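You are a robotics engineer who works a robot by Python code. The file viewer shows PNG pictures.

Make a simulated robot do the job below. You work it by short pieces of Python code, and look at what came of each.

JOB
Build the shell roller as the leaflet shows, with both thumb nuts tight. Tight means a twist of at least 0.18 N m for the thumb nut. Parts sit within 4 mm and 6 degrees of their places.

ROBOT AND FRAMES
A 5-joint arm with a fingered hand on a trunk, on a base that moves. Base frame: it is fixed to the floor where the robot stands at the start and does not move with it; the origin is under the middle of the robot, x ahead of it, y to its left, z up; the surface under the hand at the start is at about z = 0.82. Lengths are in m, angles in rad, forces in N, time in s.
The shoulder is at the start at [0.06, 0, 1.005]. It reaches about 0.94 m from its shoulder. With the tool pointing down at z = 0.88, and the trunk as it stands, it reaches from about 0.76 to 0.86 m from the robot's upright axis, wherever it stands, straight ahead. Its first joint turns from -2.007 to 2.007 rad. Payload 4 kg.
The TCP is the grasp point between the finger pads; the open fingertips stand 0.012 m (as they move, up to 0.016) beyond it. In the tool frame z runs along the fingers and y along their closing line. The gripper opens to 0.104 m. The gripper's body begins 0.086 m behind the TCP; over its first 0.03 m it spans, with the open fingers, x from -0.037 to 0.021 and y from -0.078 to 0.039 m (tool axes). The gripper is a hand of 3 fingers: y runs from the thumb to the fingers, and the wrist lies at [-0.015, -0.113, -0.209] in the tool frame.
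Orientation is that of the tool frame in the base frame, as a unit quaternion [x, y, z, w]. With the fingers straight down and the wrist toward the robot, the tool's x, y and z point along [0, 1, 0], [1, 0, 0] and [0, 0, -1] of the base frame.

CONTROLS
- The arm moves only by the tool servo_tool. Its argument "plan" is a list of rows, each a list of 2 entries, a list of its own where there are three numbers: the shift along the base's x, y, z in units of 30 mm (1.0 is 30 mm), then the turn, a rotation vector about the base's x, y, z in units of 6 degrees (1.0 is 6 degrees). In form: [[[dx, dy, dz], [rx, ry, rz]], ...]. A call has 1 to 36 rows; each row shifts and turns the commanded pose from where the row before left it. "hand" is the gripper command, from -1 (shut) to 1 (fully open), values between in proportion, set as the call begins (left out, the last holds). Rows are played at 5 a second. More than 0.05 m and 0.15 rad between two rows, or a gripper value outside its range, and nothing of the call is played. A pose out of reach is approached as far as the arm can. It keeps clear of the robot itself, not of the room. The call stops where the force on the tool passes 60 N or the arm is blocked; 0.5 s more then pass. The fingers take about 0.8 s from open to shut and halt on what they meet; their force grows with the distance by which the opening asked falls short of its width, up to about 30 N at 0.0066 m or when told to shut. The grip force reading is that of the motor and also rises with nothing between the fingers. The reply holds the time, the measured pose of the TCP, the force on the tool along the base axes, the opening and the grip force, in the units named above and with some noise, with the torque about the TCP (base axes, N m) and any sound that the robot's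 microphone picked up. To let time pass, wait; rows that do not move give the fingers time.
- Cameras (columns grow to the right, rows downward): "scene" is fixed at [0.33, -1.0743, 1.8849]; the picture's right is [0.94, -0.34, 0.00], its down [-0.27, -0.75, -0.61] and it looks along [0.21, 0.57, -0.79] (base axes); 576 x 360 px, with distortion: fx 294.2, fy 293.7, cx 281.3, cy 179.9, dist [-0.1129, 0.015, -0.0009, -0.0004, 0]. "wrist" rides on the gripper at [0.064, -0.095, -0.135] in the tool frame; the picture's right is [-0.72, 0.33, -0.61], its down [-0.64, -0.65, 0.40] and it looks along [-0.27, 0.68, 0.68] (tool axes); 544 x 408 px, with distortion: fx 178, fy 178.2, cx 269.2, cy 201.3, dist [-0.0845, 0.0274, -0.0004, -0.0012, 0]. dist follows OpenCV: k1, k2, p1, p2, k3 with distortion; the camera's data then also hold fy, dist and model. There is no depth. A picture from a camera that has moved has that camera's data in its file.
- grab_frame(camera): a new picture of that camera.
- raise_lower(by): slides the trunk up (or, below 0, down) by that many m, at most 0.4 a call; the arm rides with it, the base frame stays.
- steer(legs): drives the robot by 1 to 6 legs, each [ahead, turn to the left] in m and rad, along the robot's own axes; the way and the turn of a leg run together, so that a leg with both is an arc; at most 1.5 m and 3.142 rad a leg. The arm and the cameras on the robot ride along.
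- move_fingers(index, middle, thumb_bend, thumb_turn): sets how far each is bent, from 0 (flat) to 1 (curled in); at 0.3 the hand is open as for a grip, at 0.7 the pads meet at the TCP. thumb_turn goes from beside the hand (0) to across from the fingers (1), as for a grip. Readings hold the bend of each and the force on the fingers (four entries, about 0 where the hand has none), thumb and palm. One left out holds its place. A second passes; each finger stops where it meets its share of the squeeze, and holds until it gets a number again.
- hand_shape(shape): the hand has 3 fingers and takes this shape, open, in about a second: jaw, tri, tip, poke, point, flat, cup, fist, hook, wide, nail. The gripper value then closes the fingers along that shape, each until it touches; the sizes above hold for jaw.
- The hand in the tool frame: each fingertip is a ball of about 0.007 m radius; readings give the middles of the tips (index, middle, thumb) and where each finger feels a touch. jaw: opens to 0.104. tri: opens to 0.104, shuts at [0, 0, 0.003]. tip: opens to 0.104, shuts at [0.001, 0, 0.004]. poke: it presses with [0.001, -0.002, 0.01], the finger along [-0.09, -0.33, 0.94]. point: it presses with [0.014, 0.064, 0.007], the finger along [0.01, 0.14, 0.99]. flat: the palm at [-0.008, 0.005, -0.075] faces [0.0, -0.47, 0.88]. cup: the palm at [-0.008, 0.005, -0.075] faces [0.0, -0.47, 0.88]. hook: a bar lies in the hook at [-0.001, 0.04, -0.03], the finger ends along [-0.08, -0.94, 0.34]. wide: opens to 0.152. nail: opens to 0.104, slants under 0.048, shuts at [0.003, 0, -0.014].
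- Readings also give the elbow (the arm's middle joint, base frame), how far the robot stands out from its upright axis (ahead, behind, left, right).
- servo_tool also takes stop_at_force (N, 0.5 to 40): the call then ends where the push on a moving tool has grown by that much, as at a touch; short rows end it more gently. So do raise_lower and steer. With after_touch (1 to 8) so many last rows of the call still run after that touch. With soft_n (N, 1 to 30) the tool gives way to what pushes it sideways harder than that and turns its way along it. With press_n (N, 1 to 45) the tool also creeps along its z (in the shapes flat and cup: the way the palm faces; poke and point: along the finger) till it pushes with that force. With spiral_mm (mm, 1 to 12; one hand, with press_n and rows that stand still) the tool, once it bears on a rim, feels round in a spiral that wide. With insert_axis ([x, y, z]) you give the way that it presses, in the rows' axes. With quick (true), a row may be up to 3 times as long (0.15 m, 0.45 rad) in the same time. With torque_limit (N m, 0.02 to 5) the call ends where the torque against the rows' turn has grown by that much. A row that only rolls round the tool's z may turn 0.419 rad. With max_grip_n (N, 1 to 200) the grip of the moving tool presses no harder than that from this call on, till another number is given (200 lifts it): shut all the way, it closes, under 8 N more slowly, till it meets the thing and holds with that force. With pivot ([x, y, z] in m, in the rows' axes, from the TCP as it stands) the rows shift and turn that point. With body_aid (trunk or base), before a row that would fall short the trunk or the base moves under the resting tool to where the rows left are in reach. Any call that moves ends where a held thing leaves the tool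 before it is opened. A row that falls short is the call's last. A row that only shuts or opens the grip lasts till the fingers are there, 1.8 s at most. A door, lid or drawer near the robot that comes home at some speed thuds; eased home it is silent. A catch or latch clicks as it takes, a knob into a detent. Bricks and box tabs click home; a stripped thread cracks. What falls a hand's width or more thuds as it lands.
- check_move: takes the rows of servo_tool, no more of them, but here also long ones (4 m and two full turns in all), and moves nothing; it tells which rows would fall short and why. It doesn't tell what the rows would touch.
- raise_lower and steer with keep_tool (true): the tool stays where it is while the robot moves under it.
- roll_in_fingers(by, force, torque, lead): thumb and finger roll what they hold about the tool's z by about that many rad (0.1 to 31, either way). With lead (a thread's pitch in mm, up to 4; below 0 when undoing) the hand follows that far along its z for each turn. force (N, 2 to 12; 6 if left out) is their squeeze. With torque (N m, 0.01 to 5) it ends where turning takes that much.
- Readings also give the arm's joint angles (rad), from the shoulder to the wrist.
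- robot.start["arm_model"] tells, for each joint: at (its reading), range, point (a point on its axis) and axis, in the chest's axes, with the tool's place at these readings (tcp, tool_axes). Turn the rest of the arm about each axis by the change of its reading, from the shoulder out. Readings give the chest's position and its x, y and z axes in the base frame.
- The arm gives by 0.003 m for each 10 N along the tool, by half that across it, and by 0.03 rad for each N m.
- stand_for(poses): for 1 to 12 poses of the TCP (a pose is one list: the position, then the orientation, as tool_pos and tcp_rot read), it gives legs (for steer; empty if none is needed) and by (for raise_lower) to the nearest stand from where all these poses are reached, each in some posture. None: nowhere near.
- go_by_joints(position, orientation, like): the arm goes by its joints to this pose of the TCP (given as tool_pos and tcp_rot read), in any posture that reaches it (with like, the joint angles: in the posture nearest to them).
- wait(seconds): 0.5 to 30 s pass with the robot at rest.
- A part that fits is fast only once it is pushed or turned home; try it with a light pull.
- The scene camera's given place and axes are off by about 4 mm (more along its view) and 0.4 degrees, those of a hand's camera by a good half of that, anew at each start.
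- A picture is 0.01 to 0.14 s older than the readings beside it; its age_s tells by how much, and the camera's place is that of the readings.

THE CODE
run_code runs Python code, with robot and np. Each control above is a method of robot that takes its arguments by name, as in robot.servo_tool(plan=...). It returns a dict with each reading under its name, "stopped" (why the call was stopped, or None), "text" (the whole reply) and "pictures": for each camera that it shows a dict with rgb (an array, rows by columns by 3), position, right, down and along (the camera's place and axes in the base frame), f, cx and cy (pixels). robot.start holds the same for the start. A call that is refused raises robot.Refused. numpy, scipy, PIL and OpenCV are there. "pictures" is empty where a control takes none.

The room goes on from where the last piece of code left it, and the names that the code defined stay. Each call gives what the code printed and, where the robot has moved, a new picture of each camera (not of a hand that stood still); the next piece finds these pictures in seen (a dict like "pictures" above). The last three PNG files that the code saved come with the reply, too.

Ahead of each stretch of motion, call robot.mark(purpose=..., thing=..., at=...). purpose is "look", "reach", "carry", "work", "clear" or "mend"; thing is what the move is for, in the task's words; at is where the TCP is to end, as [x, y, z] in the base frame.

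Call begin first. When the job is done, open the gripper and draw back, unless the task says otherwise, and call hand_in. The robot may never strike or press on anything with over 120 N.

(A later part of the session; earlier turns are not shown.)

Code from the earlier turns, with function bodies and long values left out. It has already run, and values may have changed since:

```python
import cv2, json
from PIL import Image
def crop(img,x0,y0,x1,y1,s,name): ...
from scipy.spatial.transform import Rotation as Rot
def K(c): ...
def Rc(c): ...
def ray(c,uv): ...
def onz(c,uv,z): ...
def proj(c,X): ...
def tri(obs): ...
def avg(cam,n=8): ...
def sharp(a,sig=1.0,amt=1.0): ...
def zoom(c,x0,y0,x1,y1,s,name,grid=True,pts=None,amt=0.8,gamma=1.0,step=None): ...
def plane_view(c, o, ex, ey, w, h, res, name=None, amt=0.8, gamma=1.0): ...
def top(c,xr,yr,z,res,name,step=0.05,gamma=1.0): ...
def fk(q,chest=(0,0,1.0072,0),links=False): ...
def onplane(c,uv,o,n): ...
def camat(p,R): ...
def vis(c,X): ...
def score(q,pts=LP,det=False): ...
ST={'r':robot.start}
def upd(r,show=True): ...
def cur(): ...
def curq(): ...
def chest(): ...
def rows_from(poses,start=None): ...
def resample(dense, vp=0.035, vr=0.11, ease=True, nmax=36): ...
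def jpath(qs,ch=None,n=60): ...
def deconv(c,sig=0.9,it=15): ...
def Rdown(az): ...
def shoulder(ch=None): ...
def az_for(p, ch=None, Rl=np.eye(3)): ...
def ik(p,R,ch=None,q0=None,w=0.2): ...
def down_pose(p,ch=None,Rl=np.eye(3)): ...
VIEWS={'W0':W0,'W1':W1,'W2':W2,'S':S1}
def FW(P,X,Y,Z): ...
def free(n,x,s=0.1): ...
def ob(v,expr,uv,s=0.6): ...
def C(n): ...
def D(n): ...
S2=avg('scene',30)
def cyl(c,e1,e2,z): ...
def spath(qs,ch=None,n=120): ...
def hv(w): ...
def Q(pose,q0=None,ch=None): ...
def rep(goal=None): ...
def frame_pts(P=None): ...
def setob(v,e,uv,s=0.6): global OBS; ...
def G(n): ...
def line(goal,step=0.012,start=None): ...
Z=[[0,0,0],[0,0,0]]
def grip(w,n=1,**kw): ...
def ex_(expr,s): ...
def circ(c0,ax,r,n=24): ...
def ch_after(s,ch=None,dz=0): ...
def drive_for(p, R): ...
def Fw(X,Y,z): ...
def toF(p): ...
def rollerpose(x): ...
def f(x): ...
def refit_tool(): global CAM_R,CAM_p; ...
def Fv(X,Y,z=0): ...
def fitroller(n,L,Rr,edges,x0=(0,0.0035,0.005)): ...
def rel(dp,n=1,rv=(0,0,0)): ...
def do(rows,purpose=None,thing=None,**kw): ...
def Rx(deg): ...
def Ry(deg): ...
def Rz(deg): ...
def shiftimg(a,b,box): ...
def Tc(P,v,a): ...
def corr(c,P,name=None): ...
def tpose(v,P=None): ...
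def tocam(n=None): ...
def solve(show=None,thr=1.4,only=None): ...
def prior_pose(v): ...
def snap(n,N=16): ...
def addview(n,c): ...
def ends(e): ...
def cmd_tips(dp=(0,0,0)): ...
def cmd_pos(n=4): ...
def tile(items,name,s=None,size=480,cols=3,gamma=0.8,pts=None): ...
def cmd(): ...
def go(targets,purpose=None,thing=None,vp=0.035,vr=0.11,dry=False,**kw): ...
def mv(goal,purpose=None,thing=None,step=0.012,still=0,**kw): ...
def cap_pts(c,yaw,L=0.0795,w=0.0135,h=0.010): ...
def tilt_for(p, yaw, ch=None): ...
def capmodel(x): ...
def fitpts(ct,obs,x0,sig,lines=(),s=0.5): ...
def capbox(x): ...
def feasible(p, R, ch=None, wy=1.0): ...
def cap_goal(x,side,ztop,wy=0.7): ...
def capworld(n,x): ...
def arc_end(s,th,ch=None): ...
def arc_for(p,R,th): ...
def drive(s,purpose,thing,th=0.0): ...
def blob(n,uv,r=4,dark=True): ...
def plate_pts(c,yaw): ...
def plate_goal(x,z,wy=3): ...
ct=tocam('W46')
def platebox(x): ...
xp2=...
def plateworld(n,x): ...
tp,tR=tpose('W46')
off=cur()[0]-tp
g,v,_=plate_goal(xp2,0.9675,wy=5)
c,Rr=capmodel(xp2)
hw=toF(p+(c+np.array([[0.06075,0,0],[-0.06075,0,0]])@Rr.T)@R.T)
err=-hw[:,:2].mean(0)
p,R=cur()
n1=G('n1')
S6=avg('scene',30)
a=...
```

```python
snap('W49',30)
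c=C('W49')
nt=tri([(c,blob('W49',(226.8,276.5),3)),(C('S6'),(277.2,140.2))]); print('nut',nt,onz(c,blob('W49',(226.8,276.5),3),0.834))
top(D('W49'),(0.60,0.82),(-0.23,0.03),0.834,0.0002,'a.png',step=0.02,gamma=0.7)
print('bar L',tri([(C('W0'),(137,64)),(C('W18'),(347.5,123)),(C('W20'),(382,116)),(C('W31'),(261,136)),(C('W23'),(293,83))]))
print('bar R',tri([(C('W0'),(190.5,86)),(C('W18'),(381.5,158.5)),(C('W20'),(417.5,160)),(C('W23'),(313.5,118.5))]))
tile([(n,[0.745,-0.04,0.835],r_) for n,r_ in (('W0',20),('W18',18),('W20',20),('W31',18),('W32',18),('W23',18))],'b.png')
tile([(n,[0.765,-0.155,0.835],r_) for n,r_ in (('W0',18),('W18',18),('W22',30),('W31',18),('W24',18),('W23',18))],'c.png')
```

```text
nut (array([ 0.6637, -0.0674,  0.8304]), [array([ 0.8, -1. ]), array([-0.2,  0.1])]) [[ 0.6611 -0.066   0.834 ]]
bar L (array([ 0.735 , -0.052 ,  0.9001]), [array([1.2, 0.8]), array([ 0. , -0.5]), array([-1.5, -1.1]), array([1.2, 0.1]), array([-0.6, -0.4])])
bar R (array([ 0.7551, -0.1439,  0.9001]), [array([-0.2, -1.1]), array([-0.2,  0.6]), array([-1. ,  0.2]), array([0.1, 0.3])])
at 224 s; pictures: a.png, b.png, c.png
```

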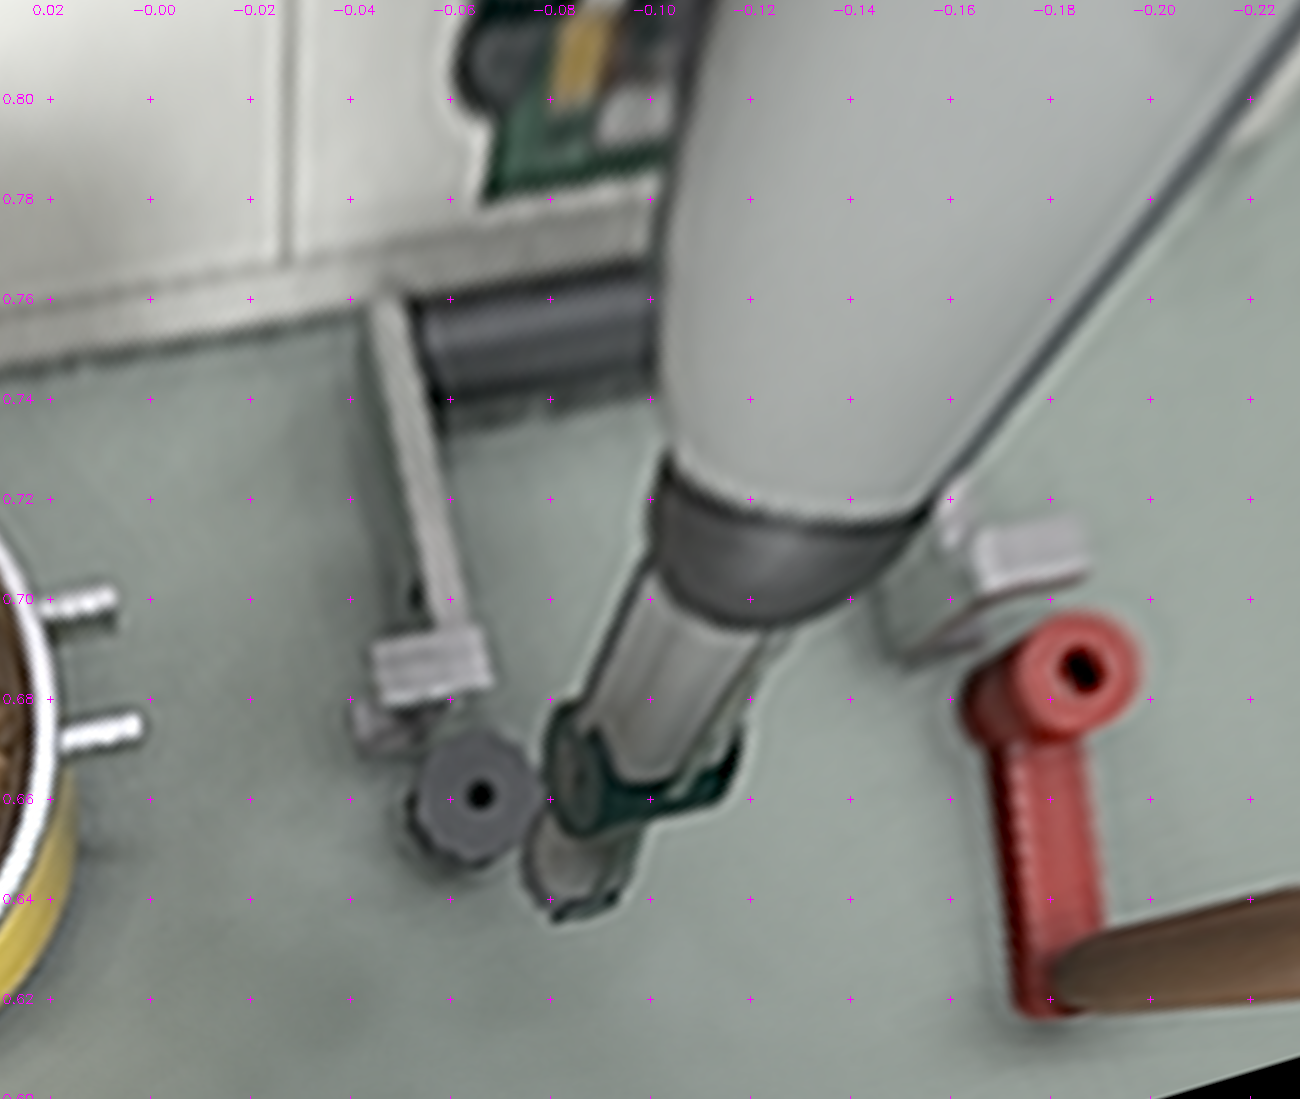

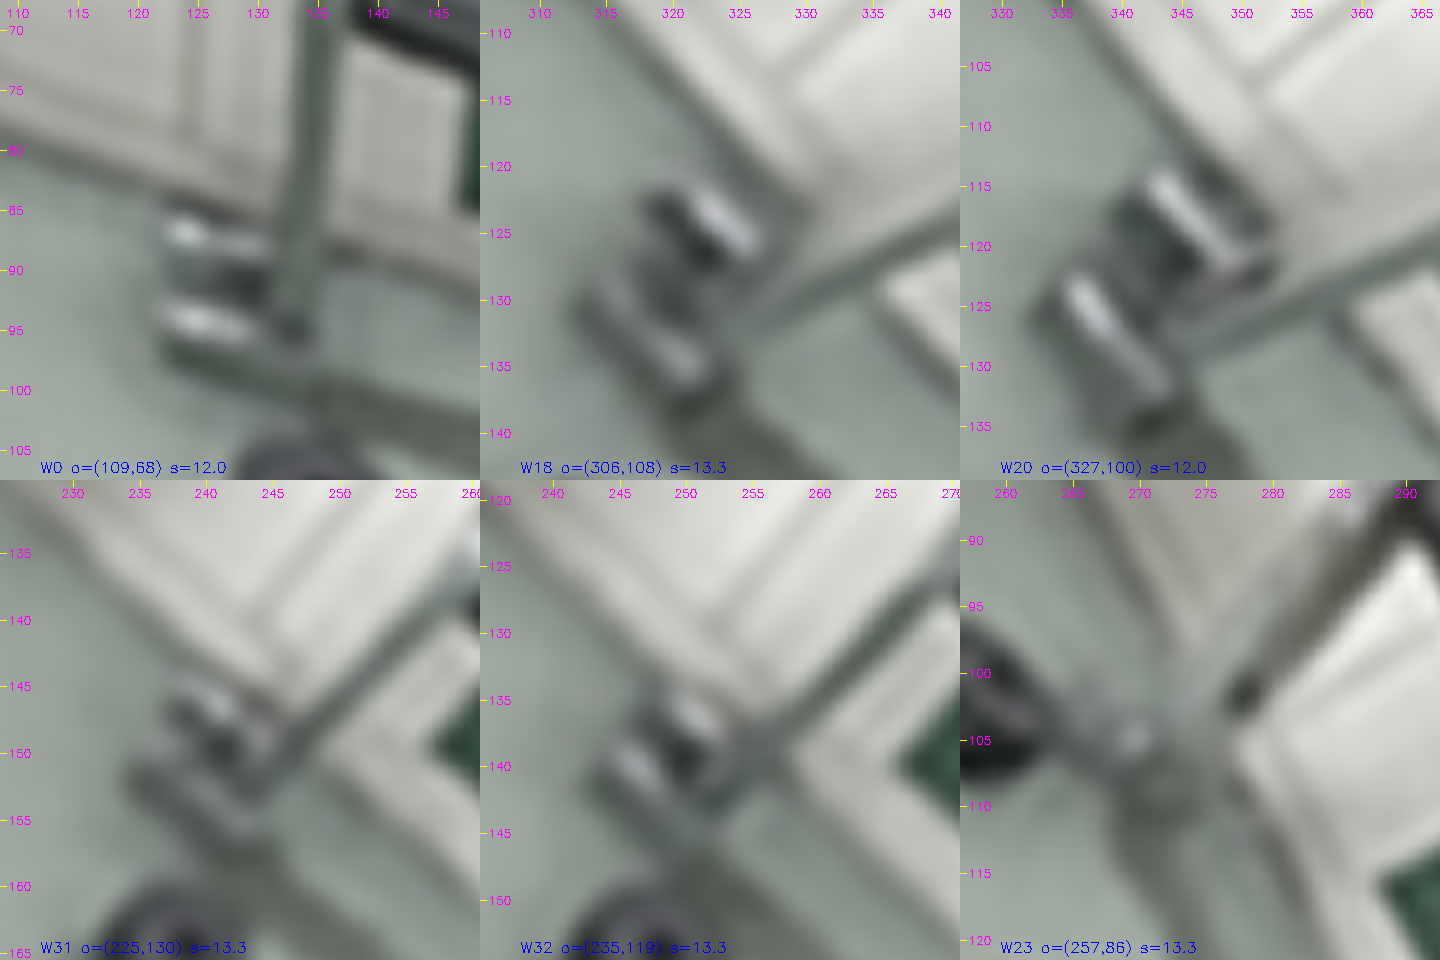

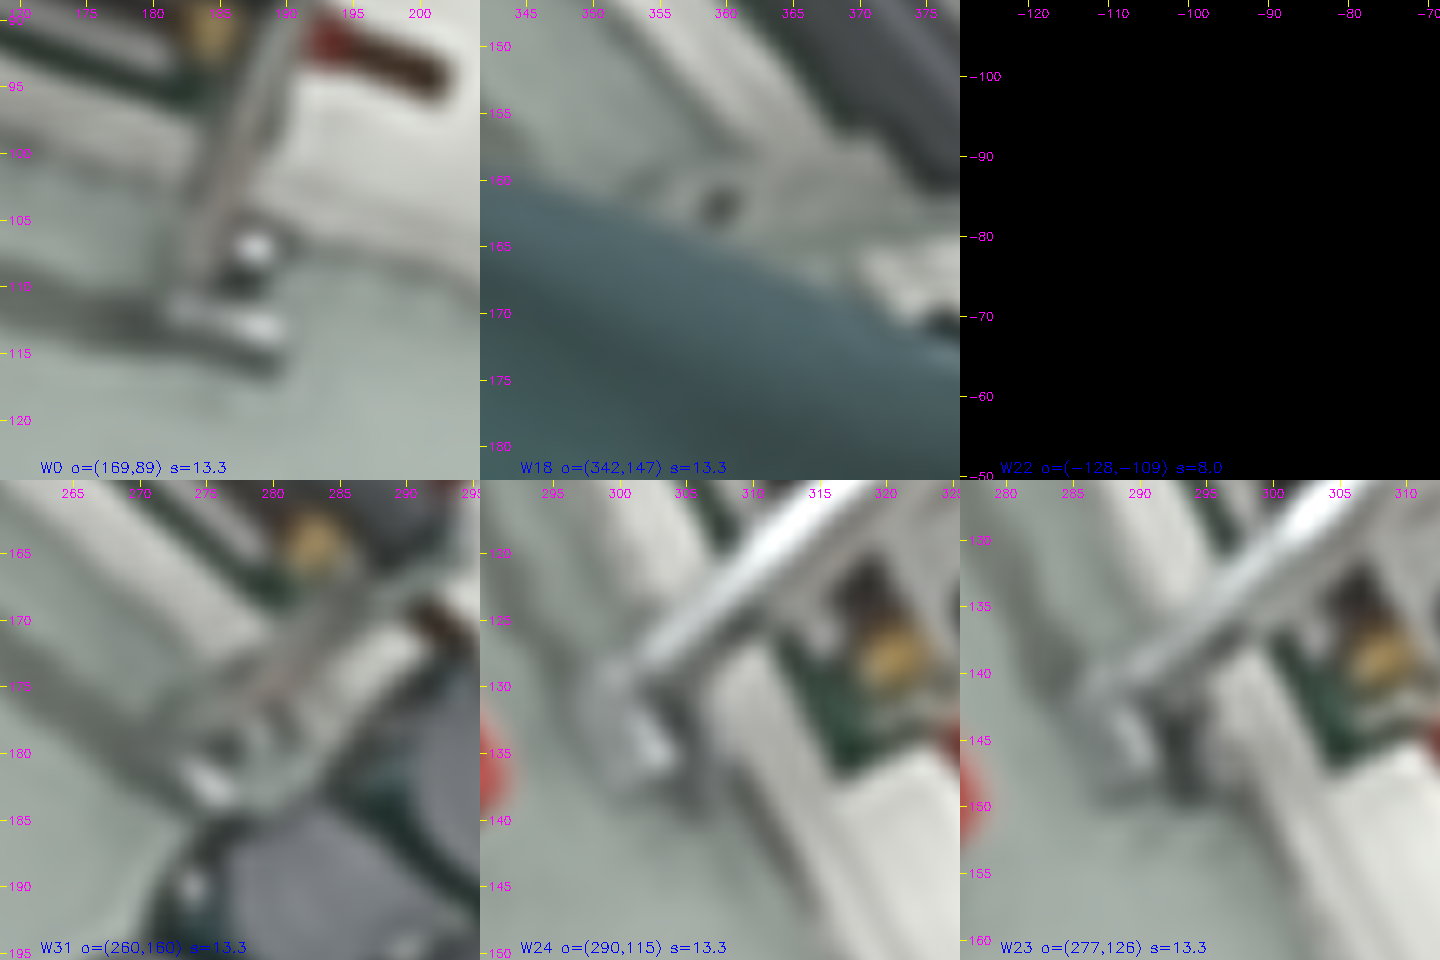

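```python
print(cyl(C('W49'),[(258.5,210),(281,227)],[(254,221.5),(276.5,239)],0.8305))
print('leaflet foot',onz(C('W49'),[(190,159),(250,204.5),(330,263)],0.822))
print('leg top end',onz(C('W49'),[(256,205.5),(238.5,247.5)],[0.84][0]),'prongs',onz(C('W49'),[(232,251.5),(303.5,293)],0.85))
ybl=np.radians(10); bm=np.array([0.7635,-0.103,0.8305])
robot.mark(purpose='mend',thing='carrier handle',at=[0.74,-0.107,0.868])
r=upd(robot.hand_shape(shape='jaw'),False)
yb=np.array([np.cos(ybl),np.sin(ybl),0]); pg=bm-yb*0.025+[0,0,0.037]
ph,Rb=tilt_for(pg,ybl); print(ph)
p,R=cur()
go([(np.array([0.70,-0.08,0.89]),R),(pg,Rb)],'mend','carrier handle',vp=0.012,hand=hv(0.036))
print(ST['r']['fingertips'])
snap('W50',24); zoom(D('W50'),150,130,380,370,6,'a.png',amt=0,gamma=0.7,pts=proj(C('W50'),[bm,bm+[-0.008,0.047,0],bm+[0.008,-0.047,0]]))
```

```text
(array([ 0.7554, -0.0769,  0.8305]), np.float64(0.008651300456104013), array([ 0.1877,  0.896 , -0.4024]))
leaflet foot [[ 0.7492  0.0602  0.822 ]
 [ 0.7664 -0.0406  0.822 ]
 [ 0.801  -0.2273  0.822 ]]
leg top end [[ 0.7571 -0.0446  0.84  ]
 [ 0.6924 -0.057   0.84  ]] prongs [[ 0.6786 -0.0506  0.85  ]
 [ 0.6988 -0.1589  0.85  ]]
-6.499019648155277
IK off [ 0.7  -0.08  0.89] 0.0006 0.0194 [ 1.6519  0.7318  1.3263  0.4379 -0.0264]
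t 227.4 stop=None p=[ 0.7377 -0.1062  0.8654] F=[-0.1, 0.1, 0.2] T=[0.0, -0.01, 0.02] w=0.0376 g=0.1 err mm [-1.2  1.1 -2.1] deg [ 0.   0.3 -0. ]
[[0.006, 0.0251, 0.0046], [-0.0112, 0.0253, 0.0033], [0.0002, -0.0258, 0.0032]]
at 227 s; pictures: scene, wrist, a.png
```

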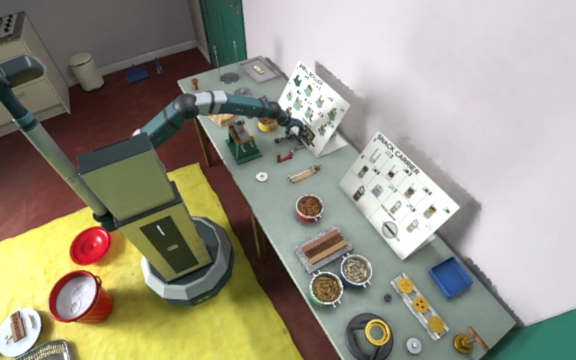

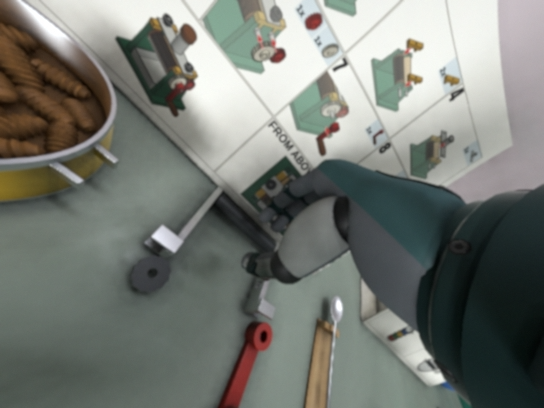

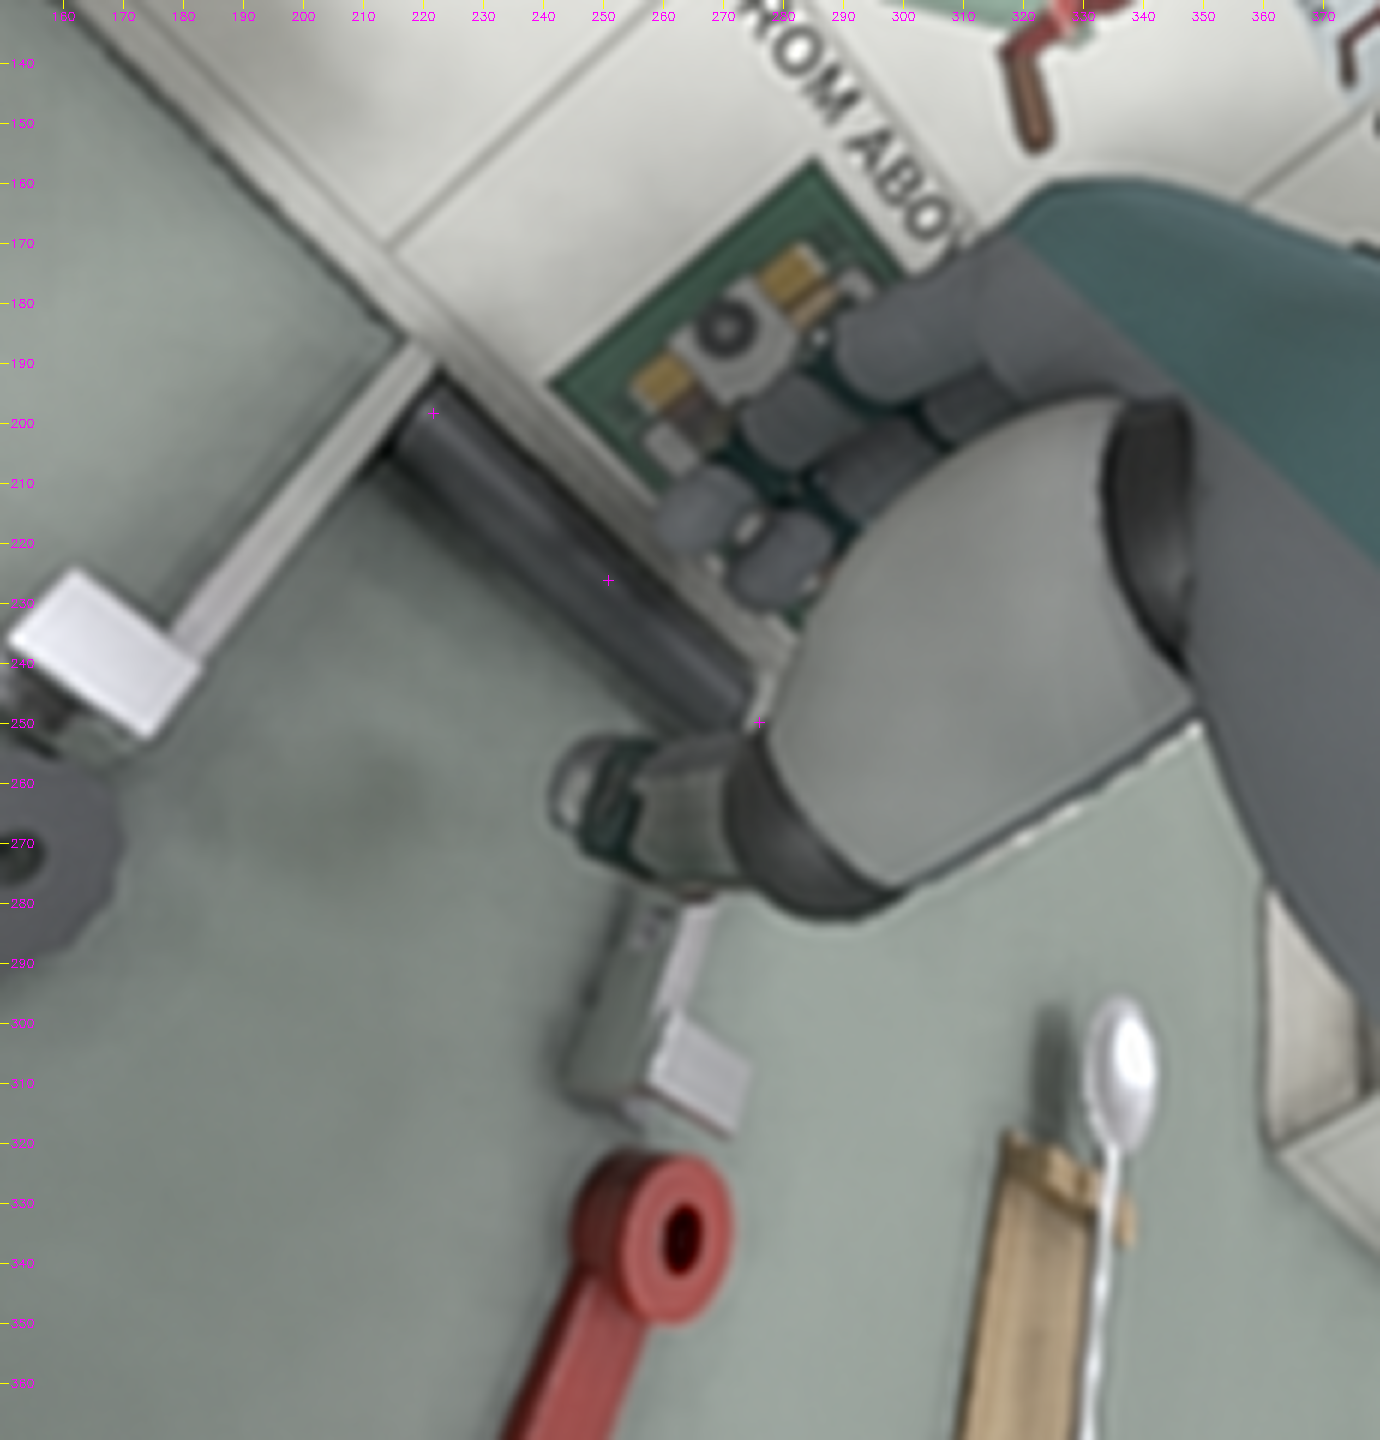

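```python
print(cyl(C('W50'),[(223,191),(274,239)],[(213.5,203.5),(262,251)],0.8305))
r=do(rel([0.0005,0,-0.022],8),'mend','carrier handle',stop_at_force=3)
p,R=cur()
if r['stopped'] and 0.843<p[2]<0.856:
    g=p-yb*0.030; ph,Rb=tilt_for(g,ybl)
    r=do(rel(-yb*0.030,8,Rot.from_matrix(Rb@R.T).as_rotvec()*[1,0,1]),'mend','carrier handle',press_n=3,insert_axis=[0,0,-1])
snap('W51',24); zoom(D('W51'),130,130,380,380,5,'a.png',amt=0,gamma=0.7)
```

```text
(array([ 0.7591, -0.0918,  0.8305]), np.float64(0.009333057499330052), array([ 0.1697,  0.8874, -0.4285]))
t 229.6 stop=stopped in row 8: the force on the tool changed by as much as was asked; the commanded pose now lies on the row's line, as far along as the tool got p=[ 0.7388 -0.1063  0.8495] F=[0.4, -0.1, 0.0] T=[0.0, -0.03, 0.01] w=0.0382 g=0.1
   > stopped in row 8: the force on the tool changed by as much as was asked; the commanded pose now lies on the row's line, as far along as the tool got
   F-frame [ 0.2446 -0.0797  0.8495] tips [[0.006, 0.0251, 0.0046], [-0.0112, 0.0253, 0.0033], [0.0002, -0.0258, 0.0032]] [0.0, 0.0, 0.0, 0.0, 0.0, 0.1]
t 231.7 stop=None p=[ 0.7105 -0.1132  0.8487] F=[2.0, 1.1, 4.3] T=[0.07, -0.1, 0.01] w=0.0367 g=0.2
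   > touch: [[0.0103, 0.0259, 0.0121], -, -]
   F-frame [ 0.2157 -0.0833  0.8487] tips [[0.0062, 0.0241, 0.0034], [-0.0112, 0.0253, 0.0033], [0.0002, -0.0258, 0.0032]] [4.7, 0.1, 0.0, 0.0, 0.0, 0.0]
at 232 s; pictures: scene, wrist, a.png
```

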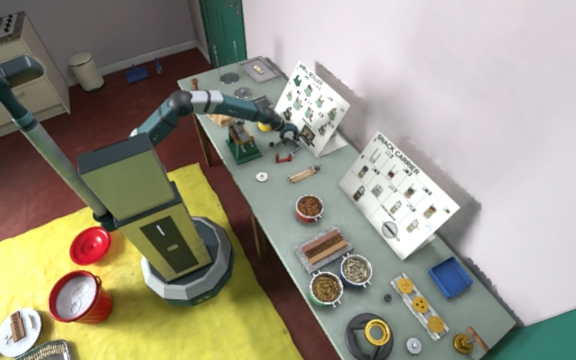

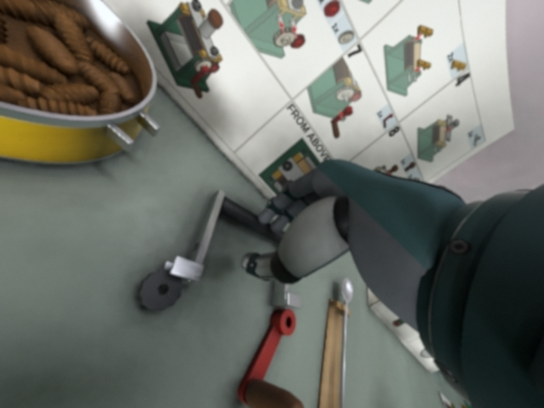

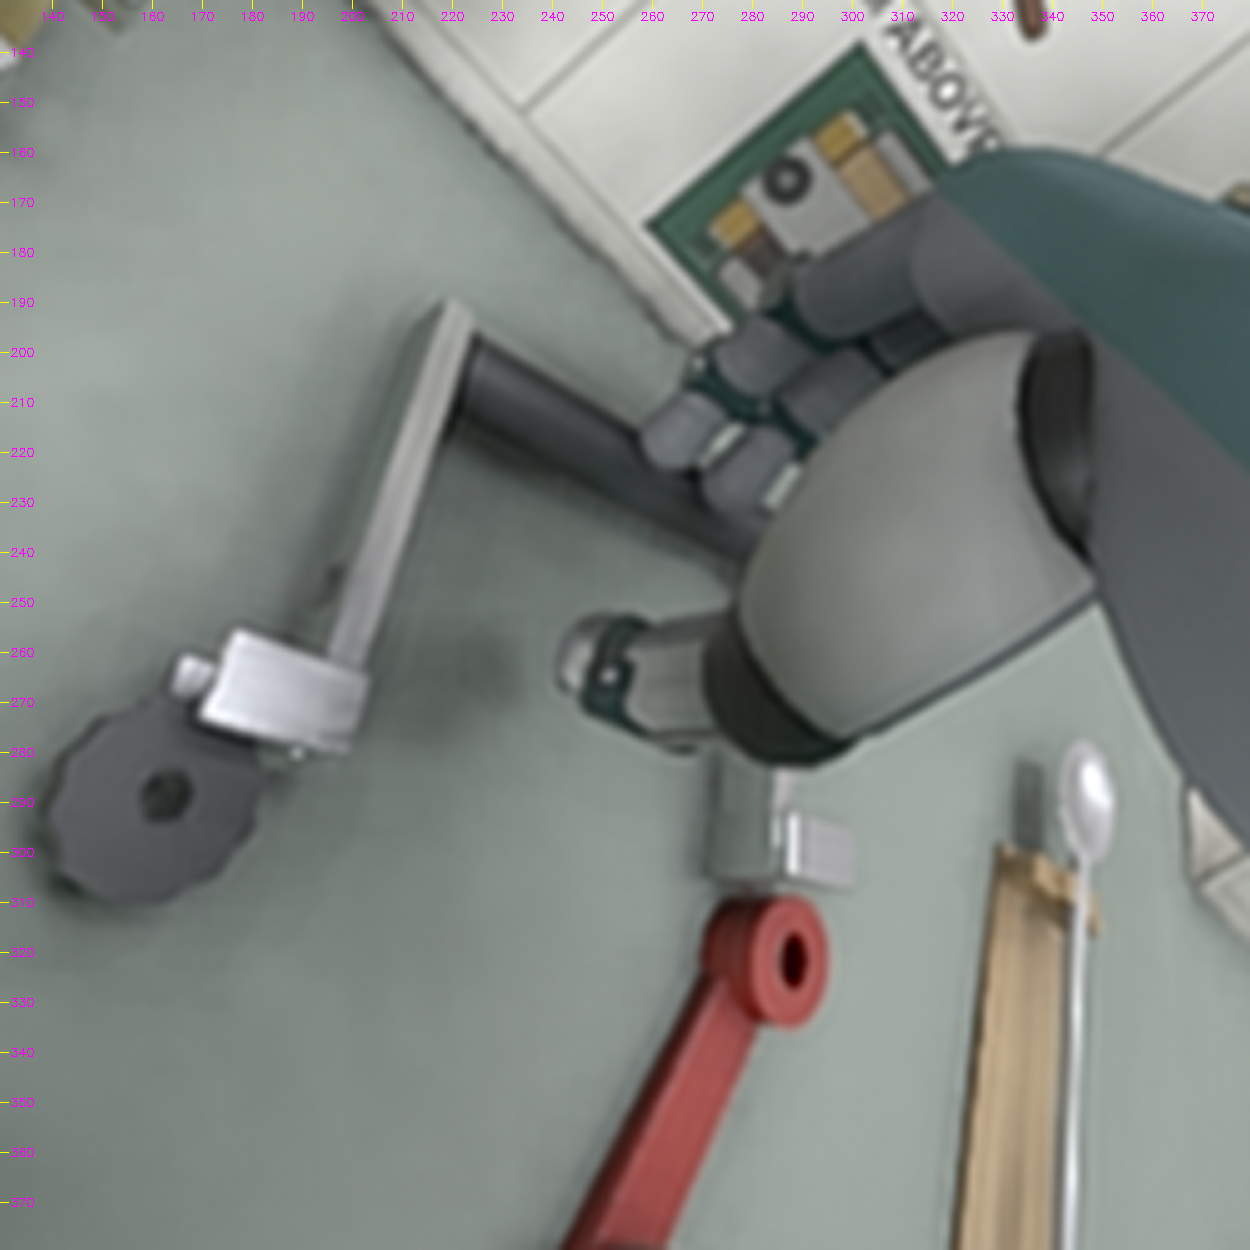

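```python
c=C('W51'); p,R=cur(); print('contact',p+R@np.array(ST['r']['touch'][0]))
print(cyl(c,[(225,196.5),(257,215.5)],[(220,213.5),(277,242)],0.8295))
print('prong corners',onz(c,[(177,255),(203,265),(199,279),(169,273),(288,291.5),(300,295),(299.5,307),(287.5,304)],0.849))
print('leg',onz(c,[(219.5,189.5),(224.5,193),(199,261)],0.838))
top(D('W51'),(0.60,0.80),(-0.23,0.0),0.834,0.0002,'a.png',step=0.02,gamma=0.7)
```

```text
contact [ 0.7346 -0.1001  0.8356]
(array([ 0.7241, -0.0922,  0.8295]), np.float64(0.008190931878665176), array([-0.5119,  0.8482,  0.136 ]))
prong corners [[ 0.6441 -0.0699  0.849 ]
 [ 0.6519 -0.0875  0.849 ]
 [ 0.6436 -0.0919  0.849 ]
 [ 0.6336 -0.0747  0.849 ]
 [ 0.6922 -0.1695  0.849 ]
 [ 0.7006 -0.1868  0.849 ]
 [ 0.6906 -0.1918  0.849 ]
 [ 0.6826 -0.175   0.849 ]]
leg [[ 0.714  -0.0533  0.838 ]
 [ 0.7162 -0.0588  0.838 ]
 [ 0.6559 -0.0862  0.838 ]]
at 232 s; pictures: a.png
```

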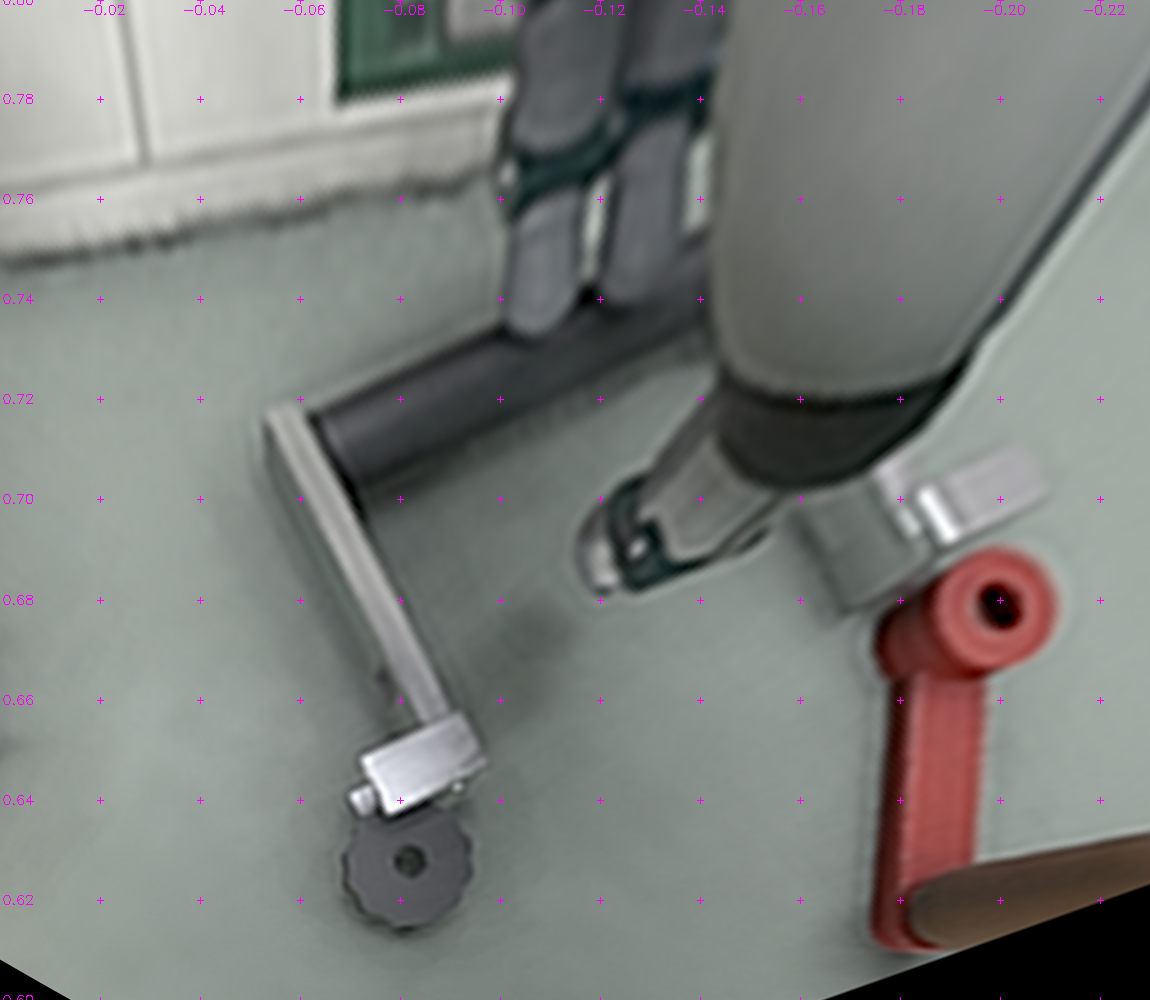

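```python
p,R=cur()
go([(p+[0,0,0.02],R),down_pose([0.695,-0.112,0.925])],'mend','carrier handle',vp=0.02)
r=upd(robot.hand_shape(shape='nail'),False); print(r['fingertips'],r['gripper_width'])
bm=np.array([0.730,-0.106,0.8295]); ybl=np.radians(25.5)
s=arc_for(bm,Rdown(np.radians(23)),0); print(s)
drive(s,'mend','carrier handle')
ph,Rb=tilt_for(bm,ybl); print(ph,np.degrees(az_for(bm)))
go([down_pose([0.715,-0.2,0.925]),(bm+[-0.004,-0.005,0.06],Rb),(bm+[0,0,0.04],Rb)],'mend','carrier handle',vp=0.025,hand=hv(0.03))
print(ST['r']['fingertips'],curq())
snap('W52',24); zoom(D('W52'),130,130,380,380,5,'a.png',amt=0,gamma=0.7,pts=proj(C('W52'),[bm,bm+Rz(25.5)@[0,0.047,0],bm+Rz(25.5)@[0,-0.047,0]]))
```

```text
t 233.4 stop=None p=[ 0.6966 -0.1126  0.9257] F=[-0.3, 0.2, -0.4] T=[0.01, -0.02, 0.01] w=0.0369 g=0.1 err mm [ 1.6 -0.6  0.7] deg [-0.1  0.2  0.2]
[[0.0012, 0.0556, 0.004], [-0.0093, -0.0047, -0.0436], [-0.0004, -0.0577, 0.0021]] 0.0953
-0.2825531969911168
t 236.5 stop=None p=[ 0.7378 -0.4027  0.9261] F=[-0.4, -0.1, -0.2] T=[0.0, 0.02, 0.0] w=0.0950 g=0.1
chest [ 0.0523 -0.4845  1.0078  1.7092] planned [ 0.051  -0.4735  1.007   1.7101]
-1.207096071479907 23.80428057357394
t 241.1 stop=None p=[ 0.7313 -0.1034  0.8696] F=[-0.5, -0.3, 0.7] T=[0.0, -0.01, -0.04] w=0.0306 g=0.0 err mm [1.3 2.6 0.1] deg [-0.  0. -0.]
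[[0.0022, 0.0215, -0.0137], [-0.0086, -0.0037, -0.0468], [0.0022, -0.0229, -0.0145]] [ 1.292  0.96   0.979  0.555 -0.035]
at 241 s; pictures: scene, wrist, a.png
```

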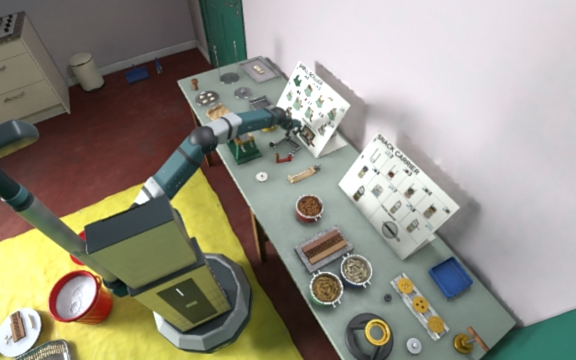

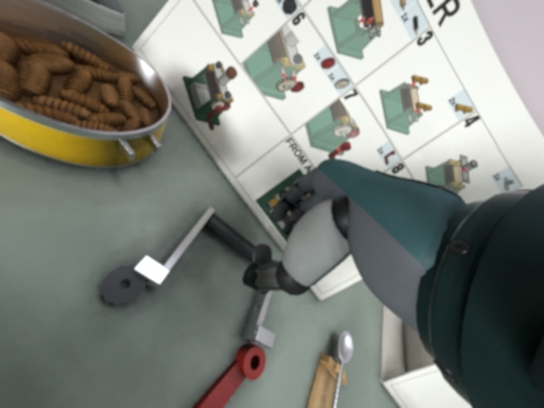

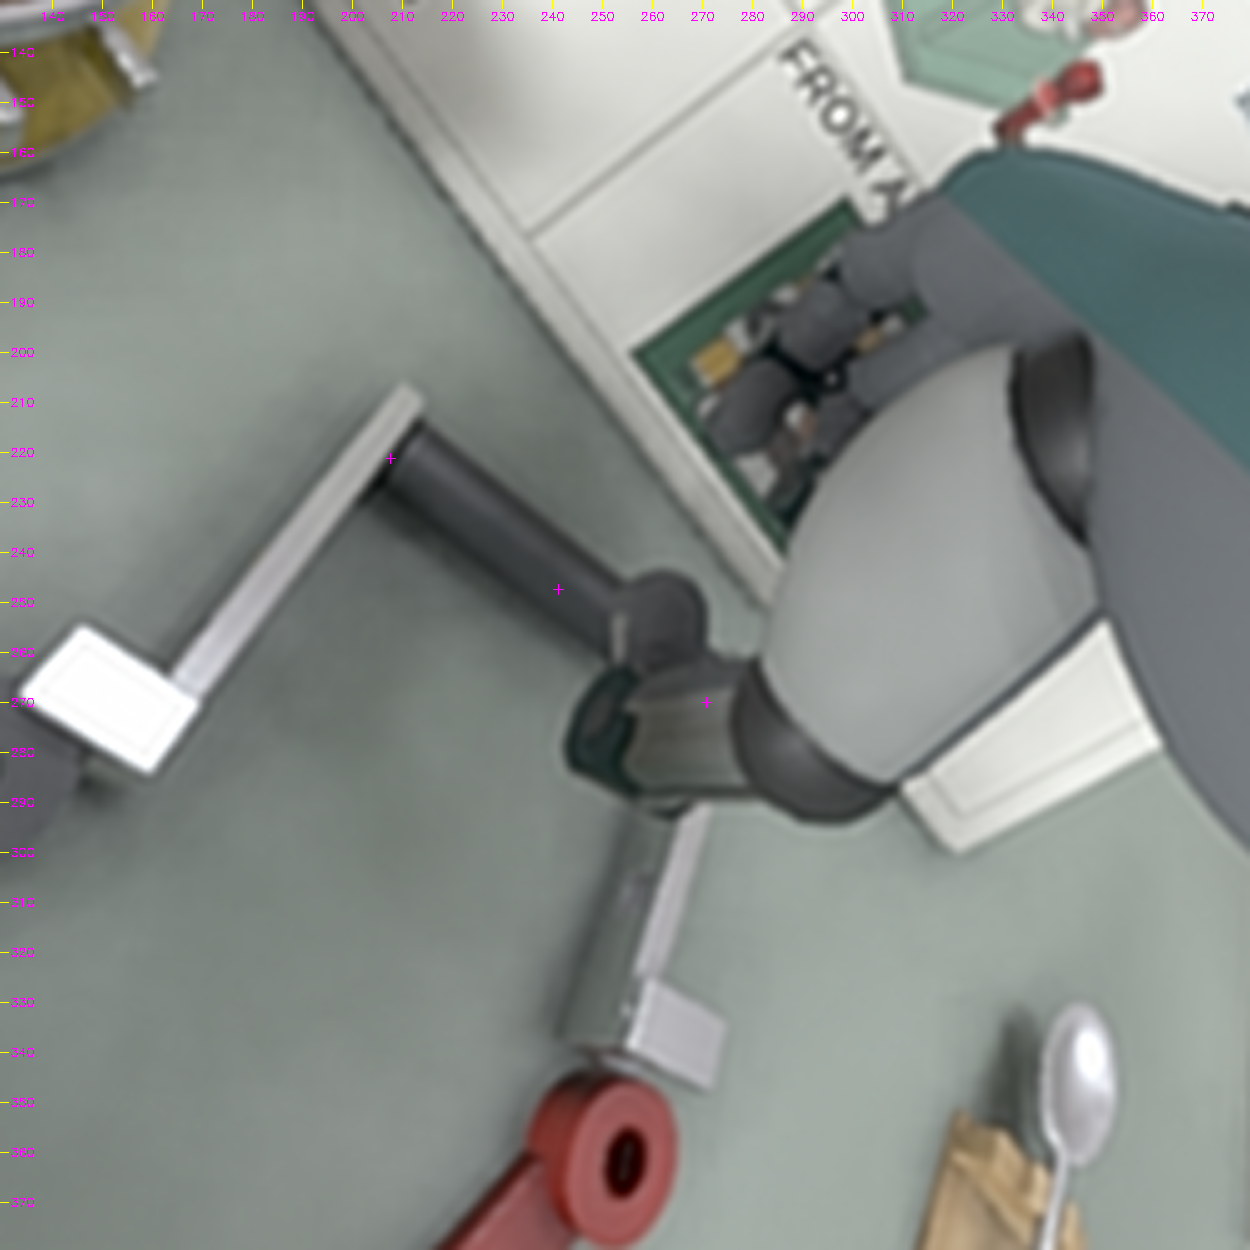

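```python
import inspect
rep()
```

```text
t 241.1 stop=None p=[ 0.7313 -0.1034  0.8696] F=[-0.5, -0.3, 0.7] T=[0.0, -0.01, -0.04] w=0.0306 g=0.0
at 241 s; pictures: none, as the robot has not moved
```

```python
c=snap('W53',12)
s=avg('scene',12)
zoom(c,100,60,500,400,3,'a.png',amt=0.6,gamma=0.8)
zoom(s,250,40,480,220,5,'b.png',amt=0.6,gamma=0.8)
print(ST['r']['text'])
print(bm,ybl,Rb)
```

```text
t: 241.1
tool_pos: [0.7313, -0.1034, 0.8696]
tcp_rot: [0.534, 0.846, -0.006, 0.009]
wrist_force: [-0.5, -0.3, 0.7]
torque: [0.0, -0.01, -0.04]
gripper_width: 0.0306
gripper_force: 0.0
shape: nail
bend: [0.7, 0.93, 0.5, 1.0]
finger forces: [0.0, 0.0, 0.0, 0.1, 0.0, 0.1]
fingertips: [[0.0022, 0.0215, -0.0137], [-0.0086, -0.0037, -0.0468], [0.0022, -0.0229, -0.0145]]
joint angles: [1.292, 0.96, 0.0, 0.979, 0.0, 0.555, -0.035]
elbow: [0.3186, -0.3024, 1.1667]
joints allow a turn about the tool's z of: [0.0, 0.0]
trunk travel left (down, up): [-0.518, 0.472]
robot x, y, heading: [0.0518, -0.4856, 1.711]
stands out: [0.331, 0.286, 0.326, 0.785]
chest position: [0.0523, -0.4849, 1.0078]
chest axes: [[-0.1383, 0.9904, 0.0], [-0.9904, -0.1383, 0.0001], [0.0001, 0.0, 1.0]]
[ 0.73   -0.106   0.8295] 0.44505895925855404 [[-0.4304  0.9026  0.0091]
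 [ 0.9024  0.4305 -0.019 ]
 [-0.0211  0.     -0.9998]]
at 241 s; pictures: a.png, b.png
```

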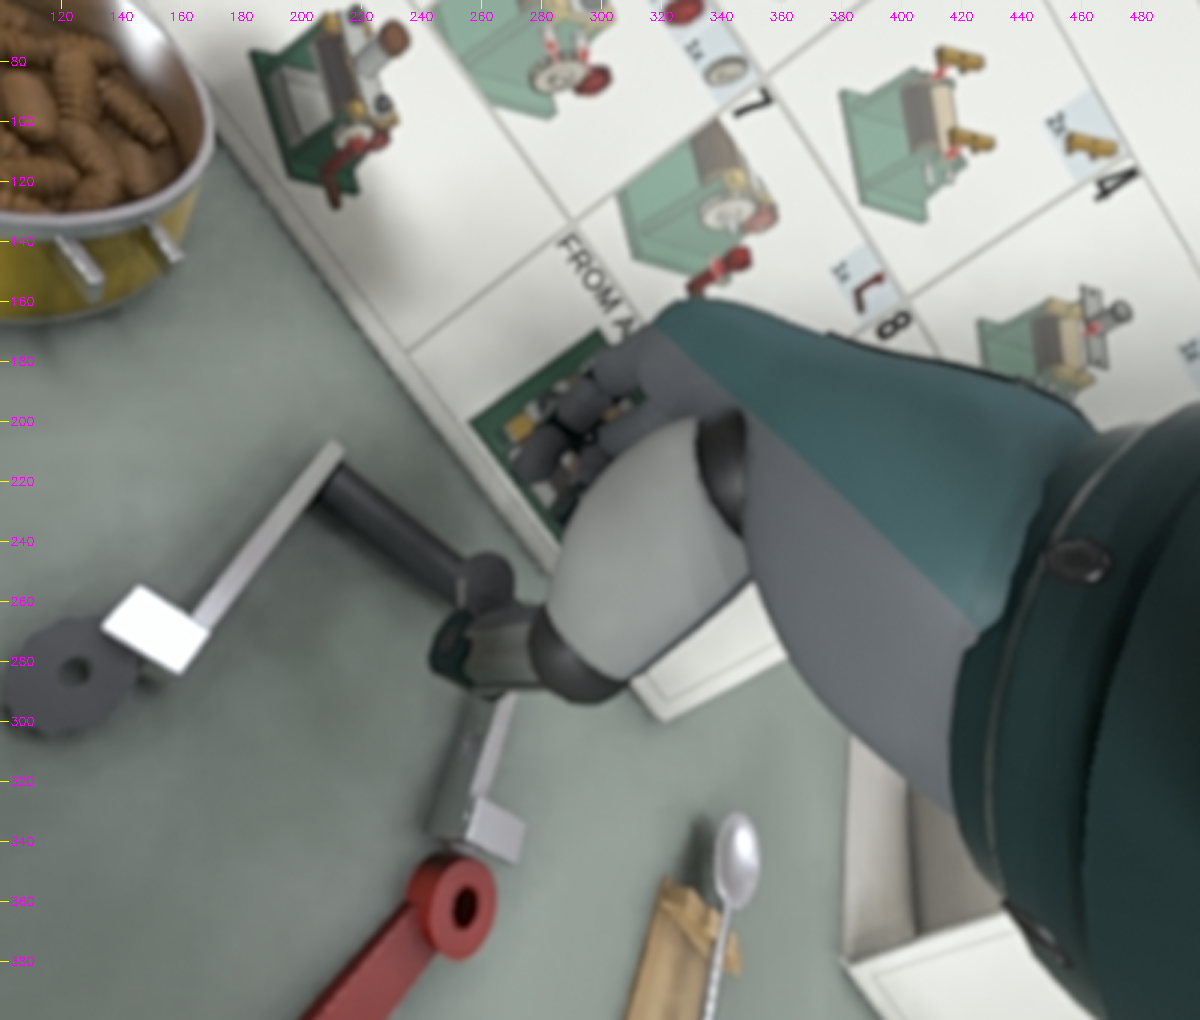

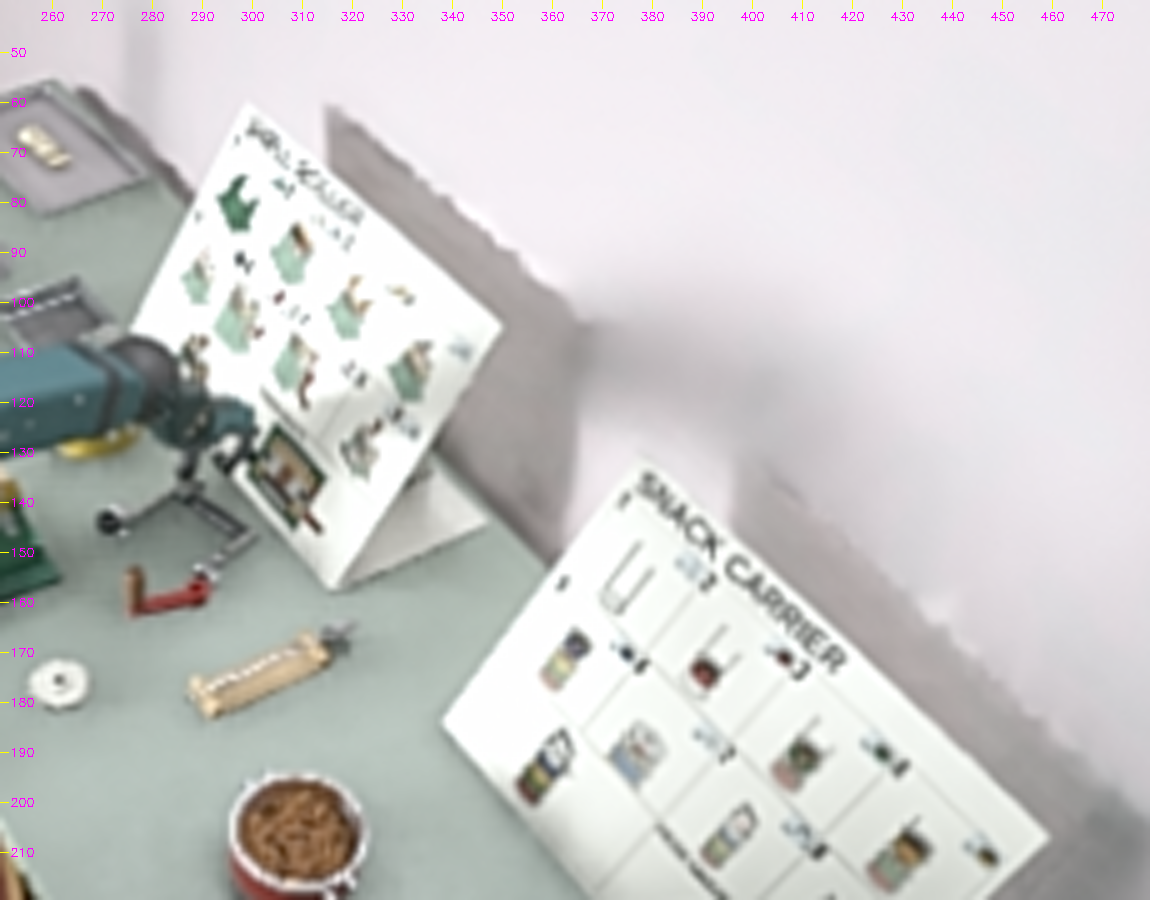

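```python
p,R=cmd()
robot.mark(purpose='mend',thing='carrying handle of the snack carrier',at=[0.7313,-0.1034,0.815])
r=do(rel([0,0,-0.028],3)+rel([0,0,-0.030],8),stop_at_force=3)
c=snap('W54',8)
zoom(c,100,120,400,400,4,'a.png',amt=0.6,gamma=0.8)
```

```text
t 244.6 stop=stopped in row 11: the force on the tool changed by as much as was asked; the commanded pose now lies on the row's line, as far along as the tool got p=[ 0.7293 -0.1051  0.8148] F=[-0.9, -0.4, -0.6] T=[0.01, -0.02, -0.03] w=0.0306 g=0.0
   > stopped in row 11: the force on the tool changed by as much as was asked; the commanded pose now lies on the row's line, as far along as the tool got
   F-frame [ 0.2353 -0.0774  0.8148] tips [[0.0022, 0.0215, -0.0137], [-0.0086, -0.0037, -0.0468], [0.0022, -0.0229, -0.0145]] [0.1, 0.0, 0.0, 0.1, 0.1, 0.0]
at 245 s; pictures: scene, wrist, a.png
```

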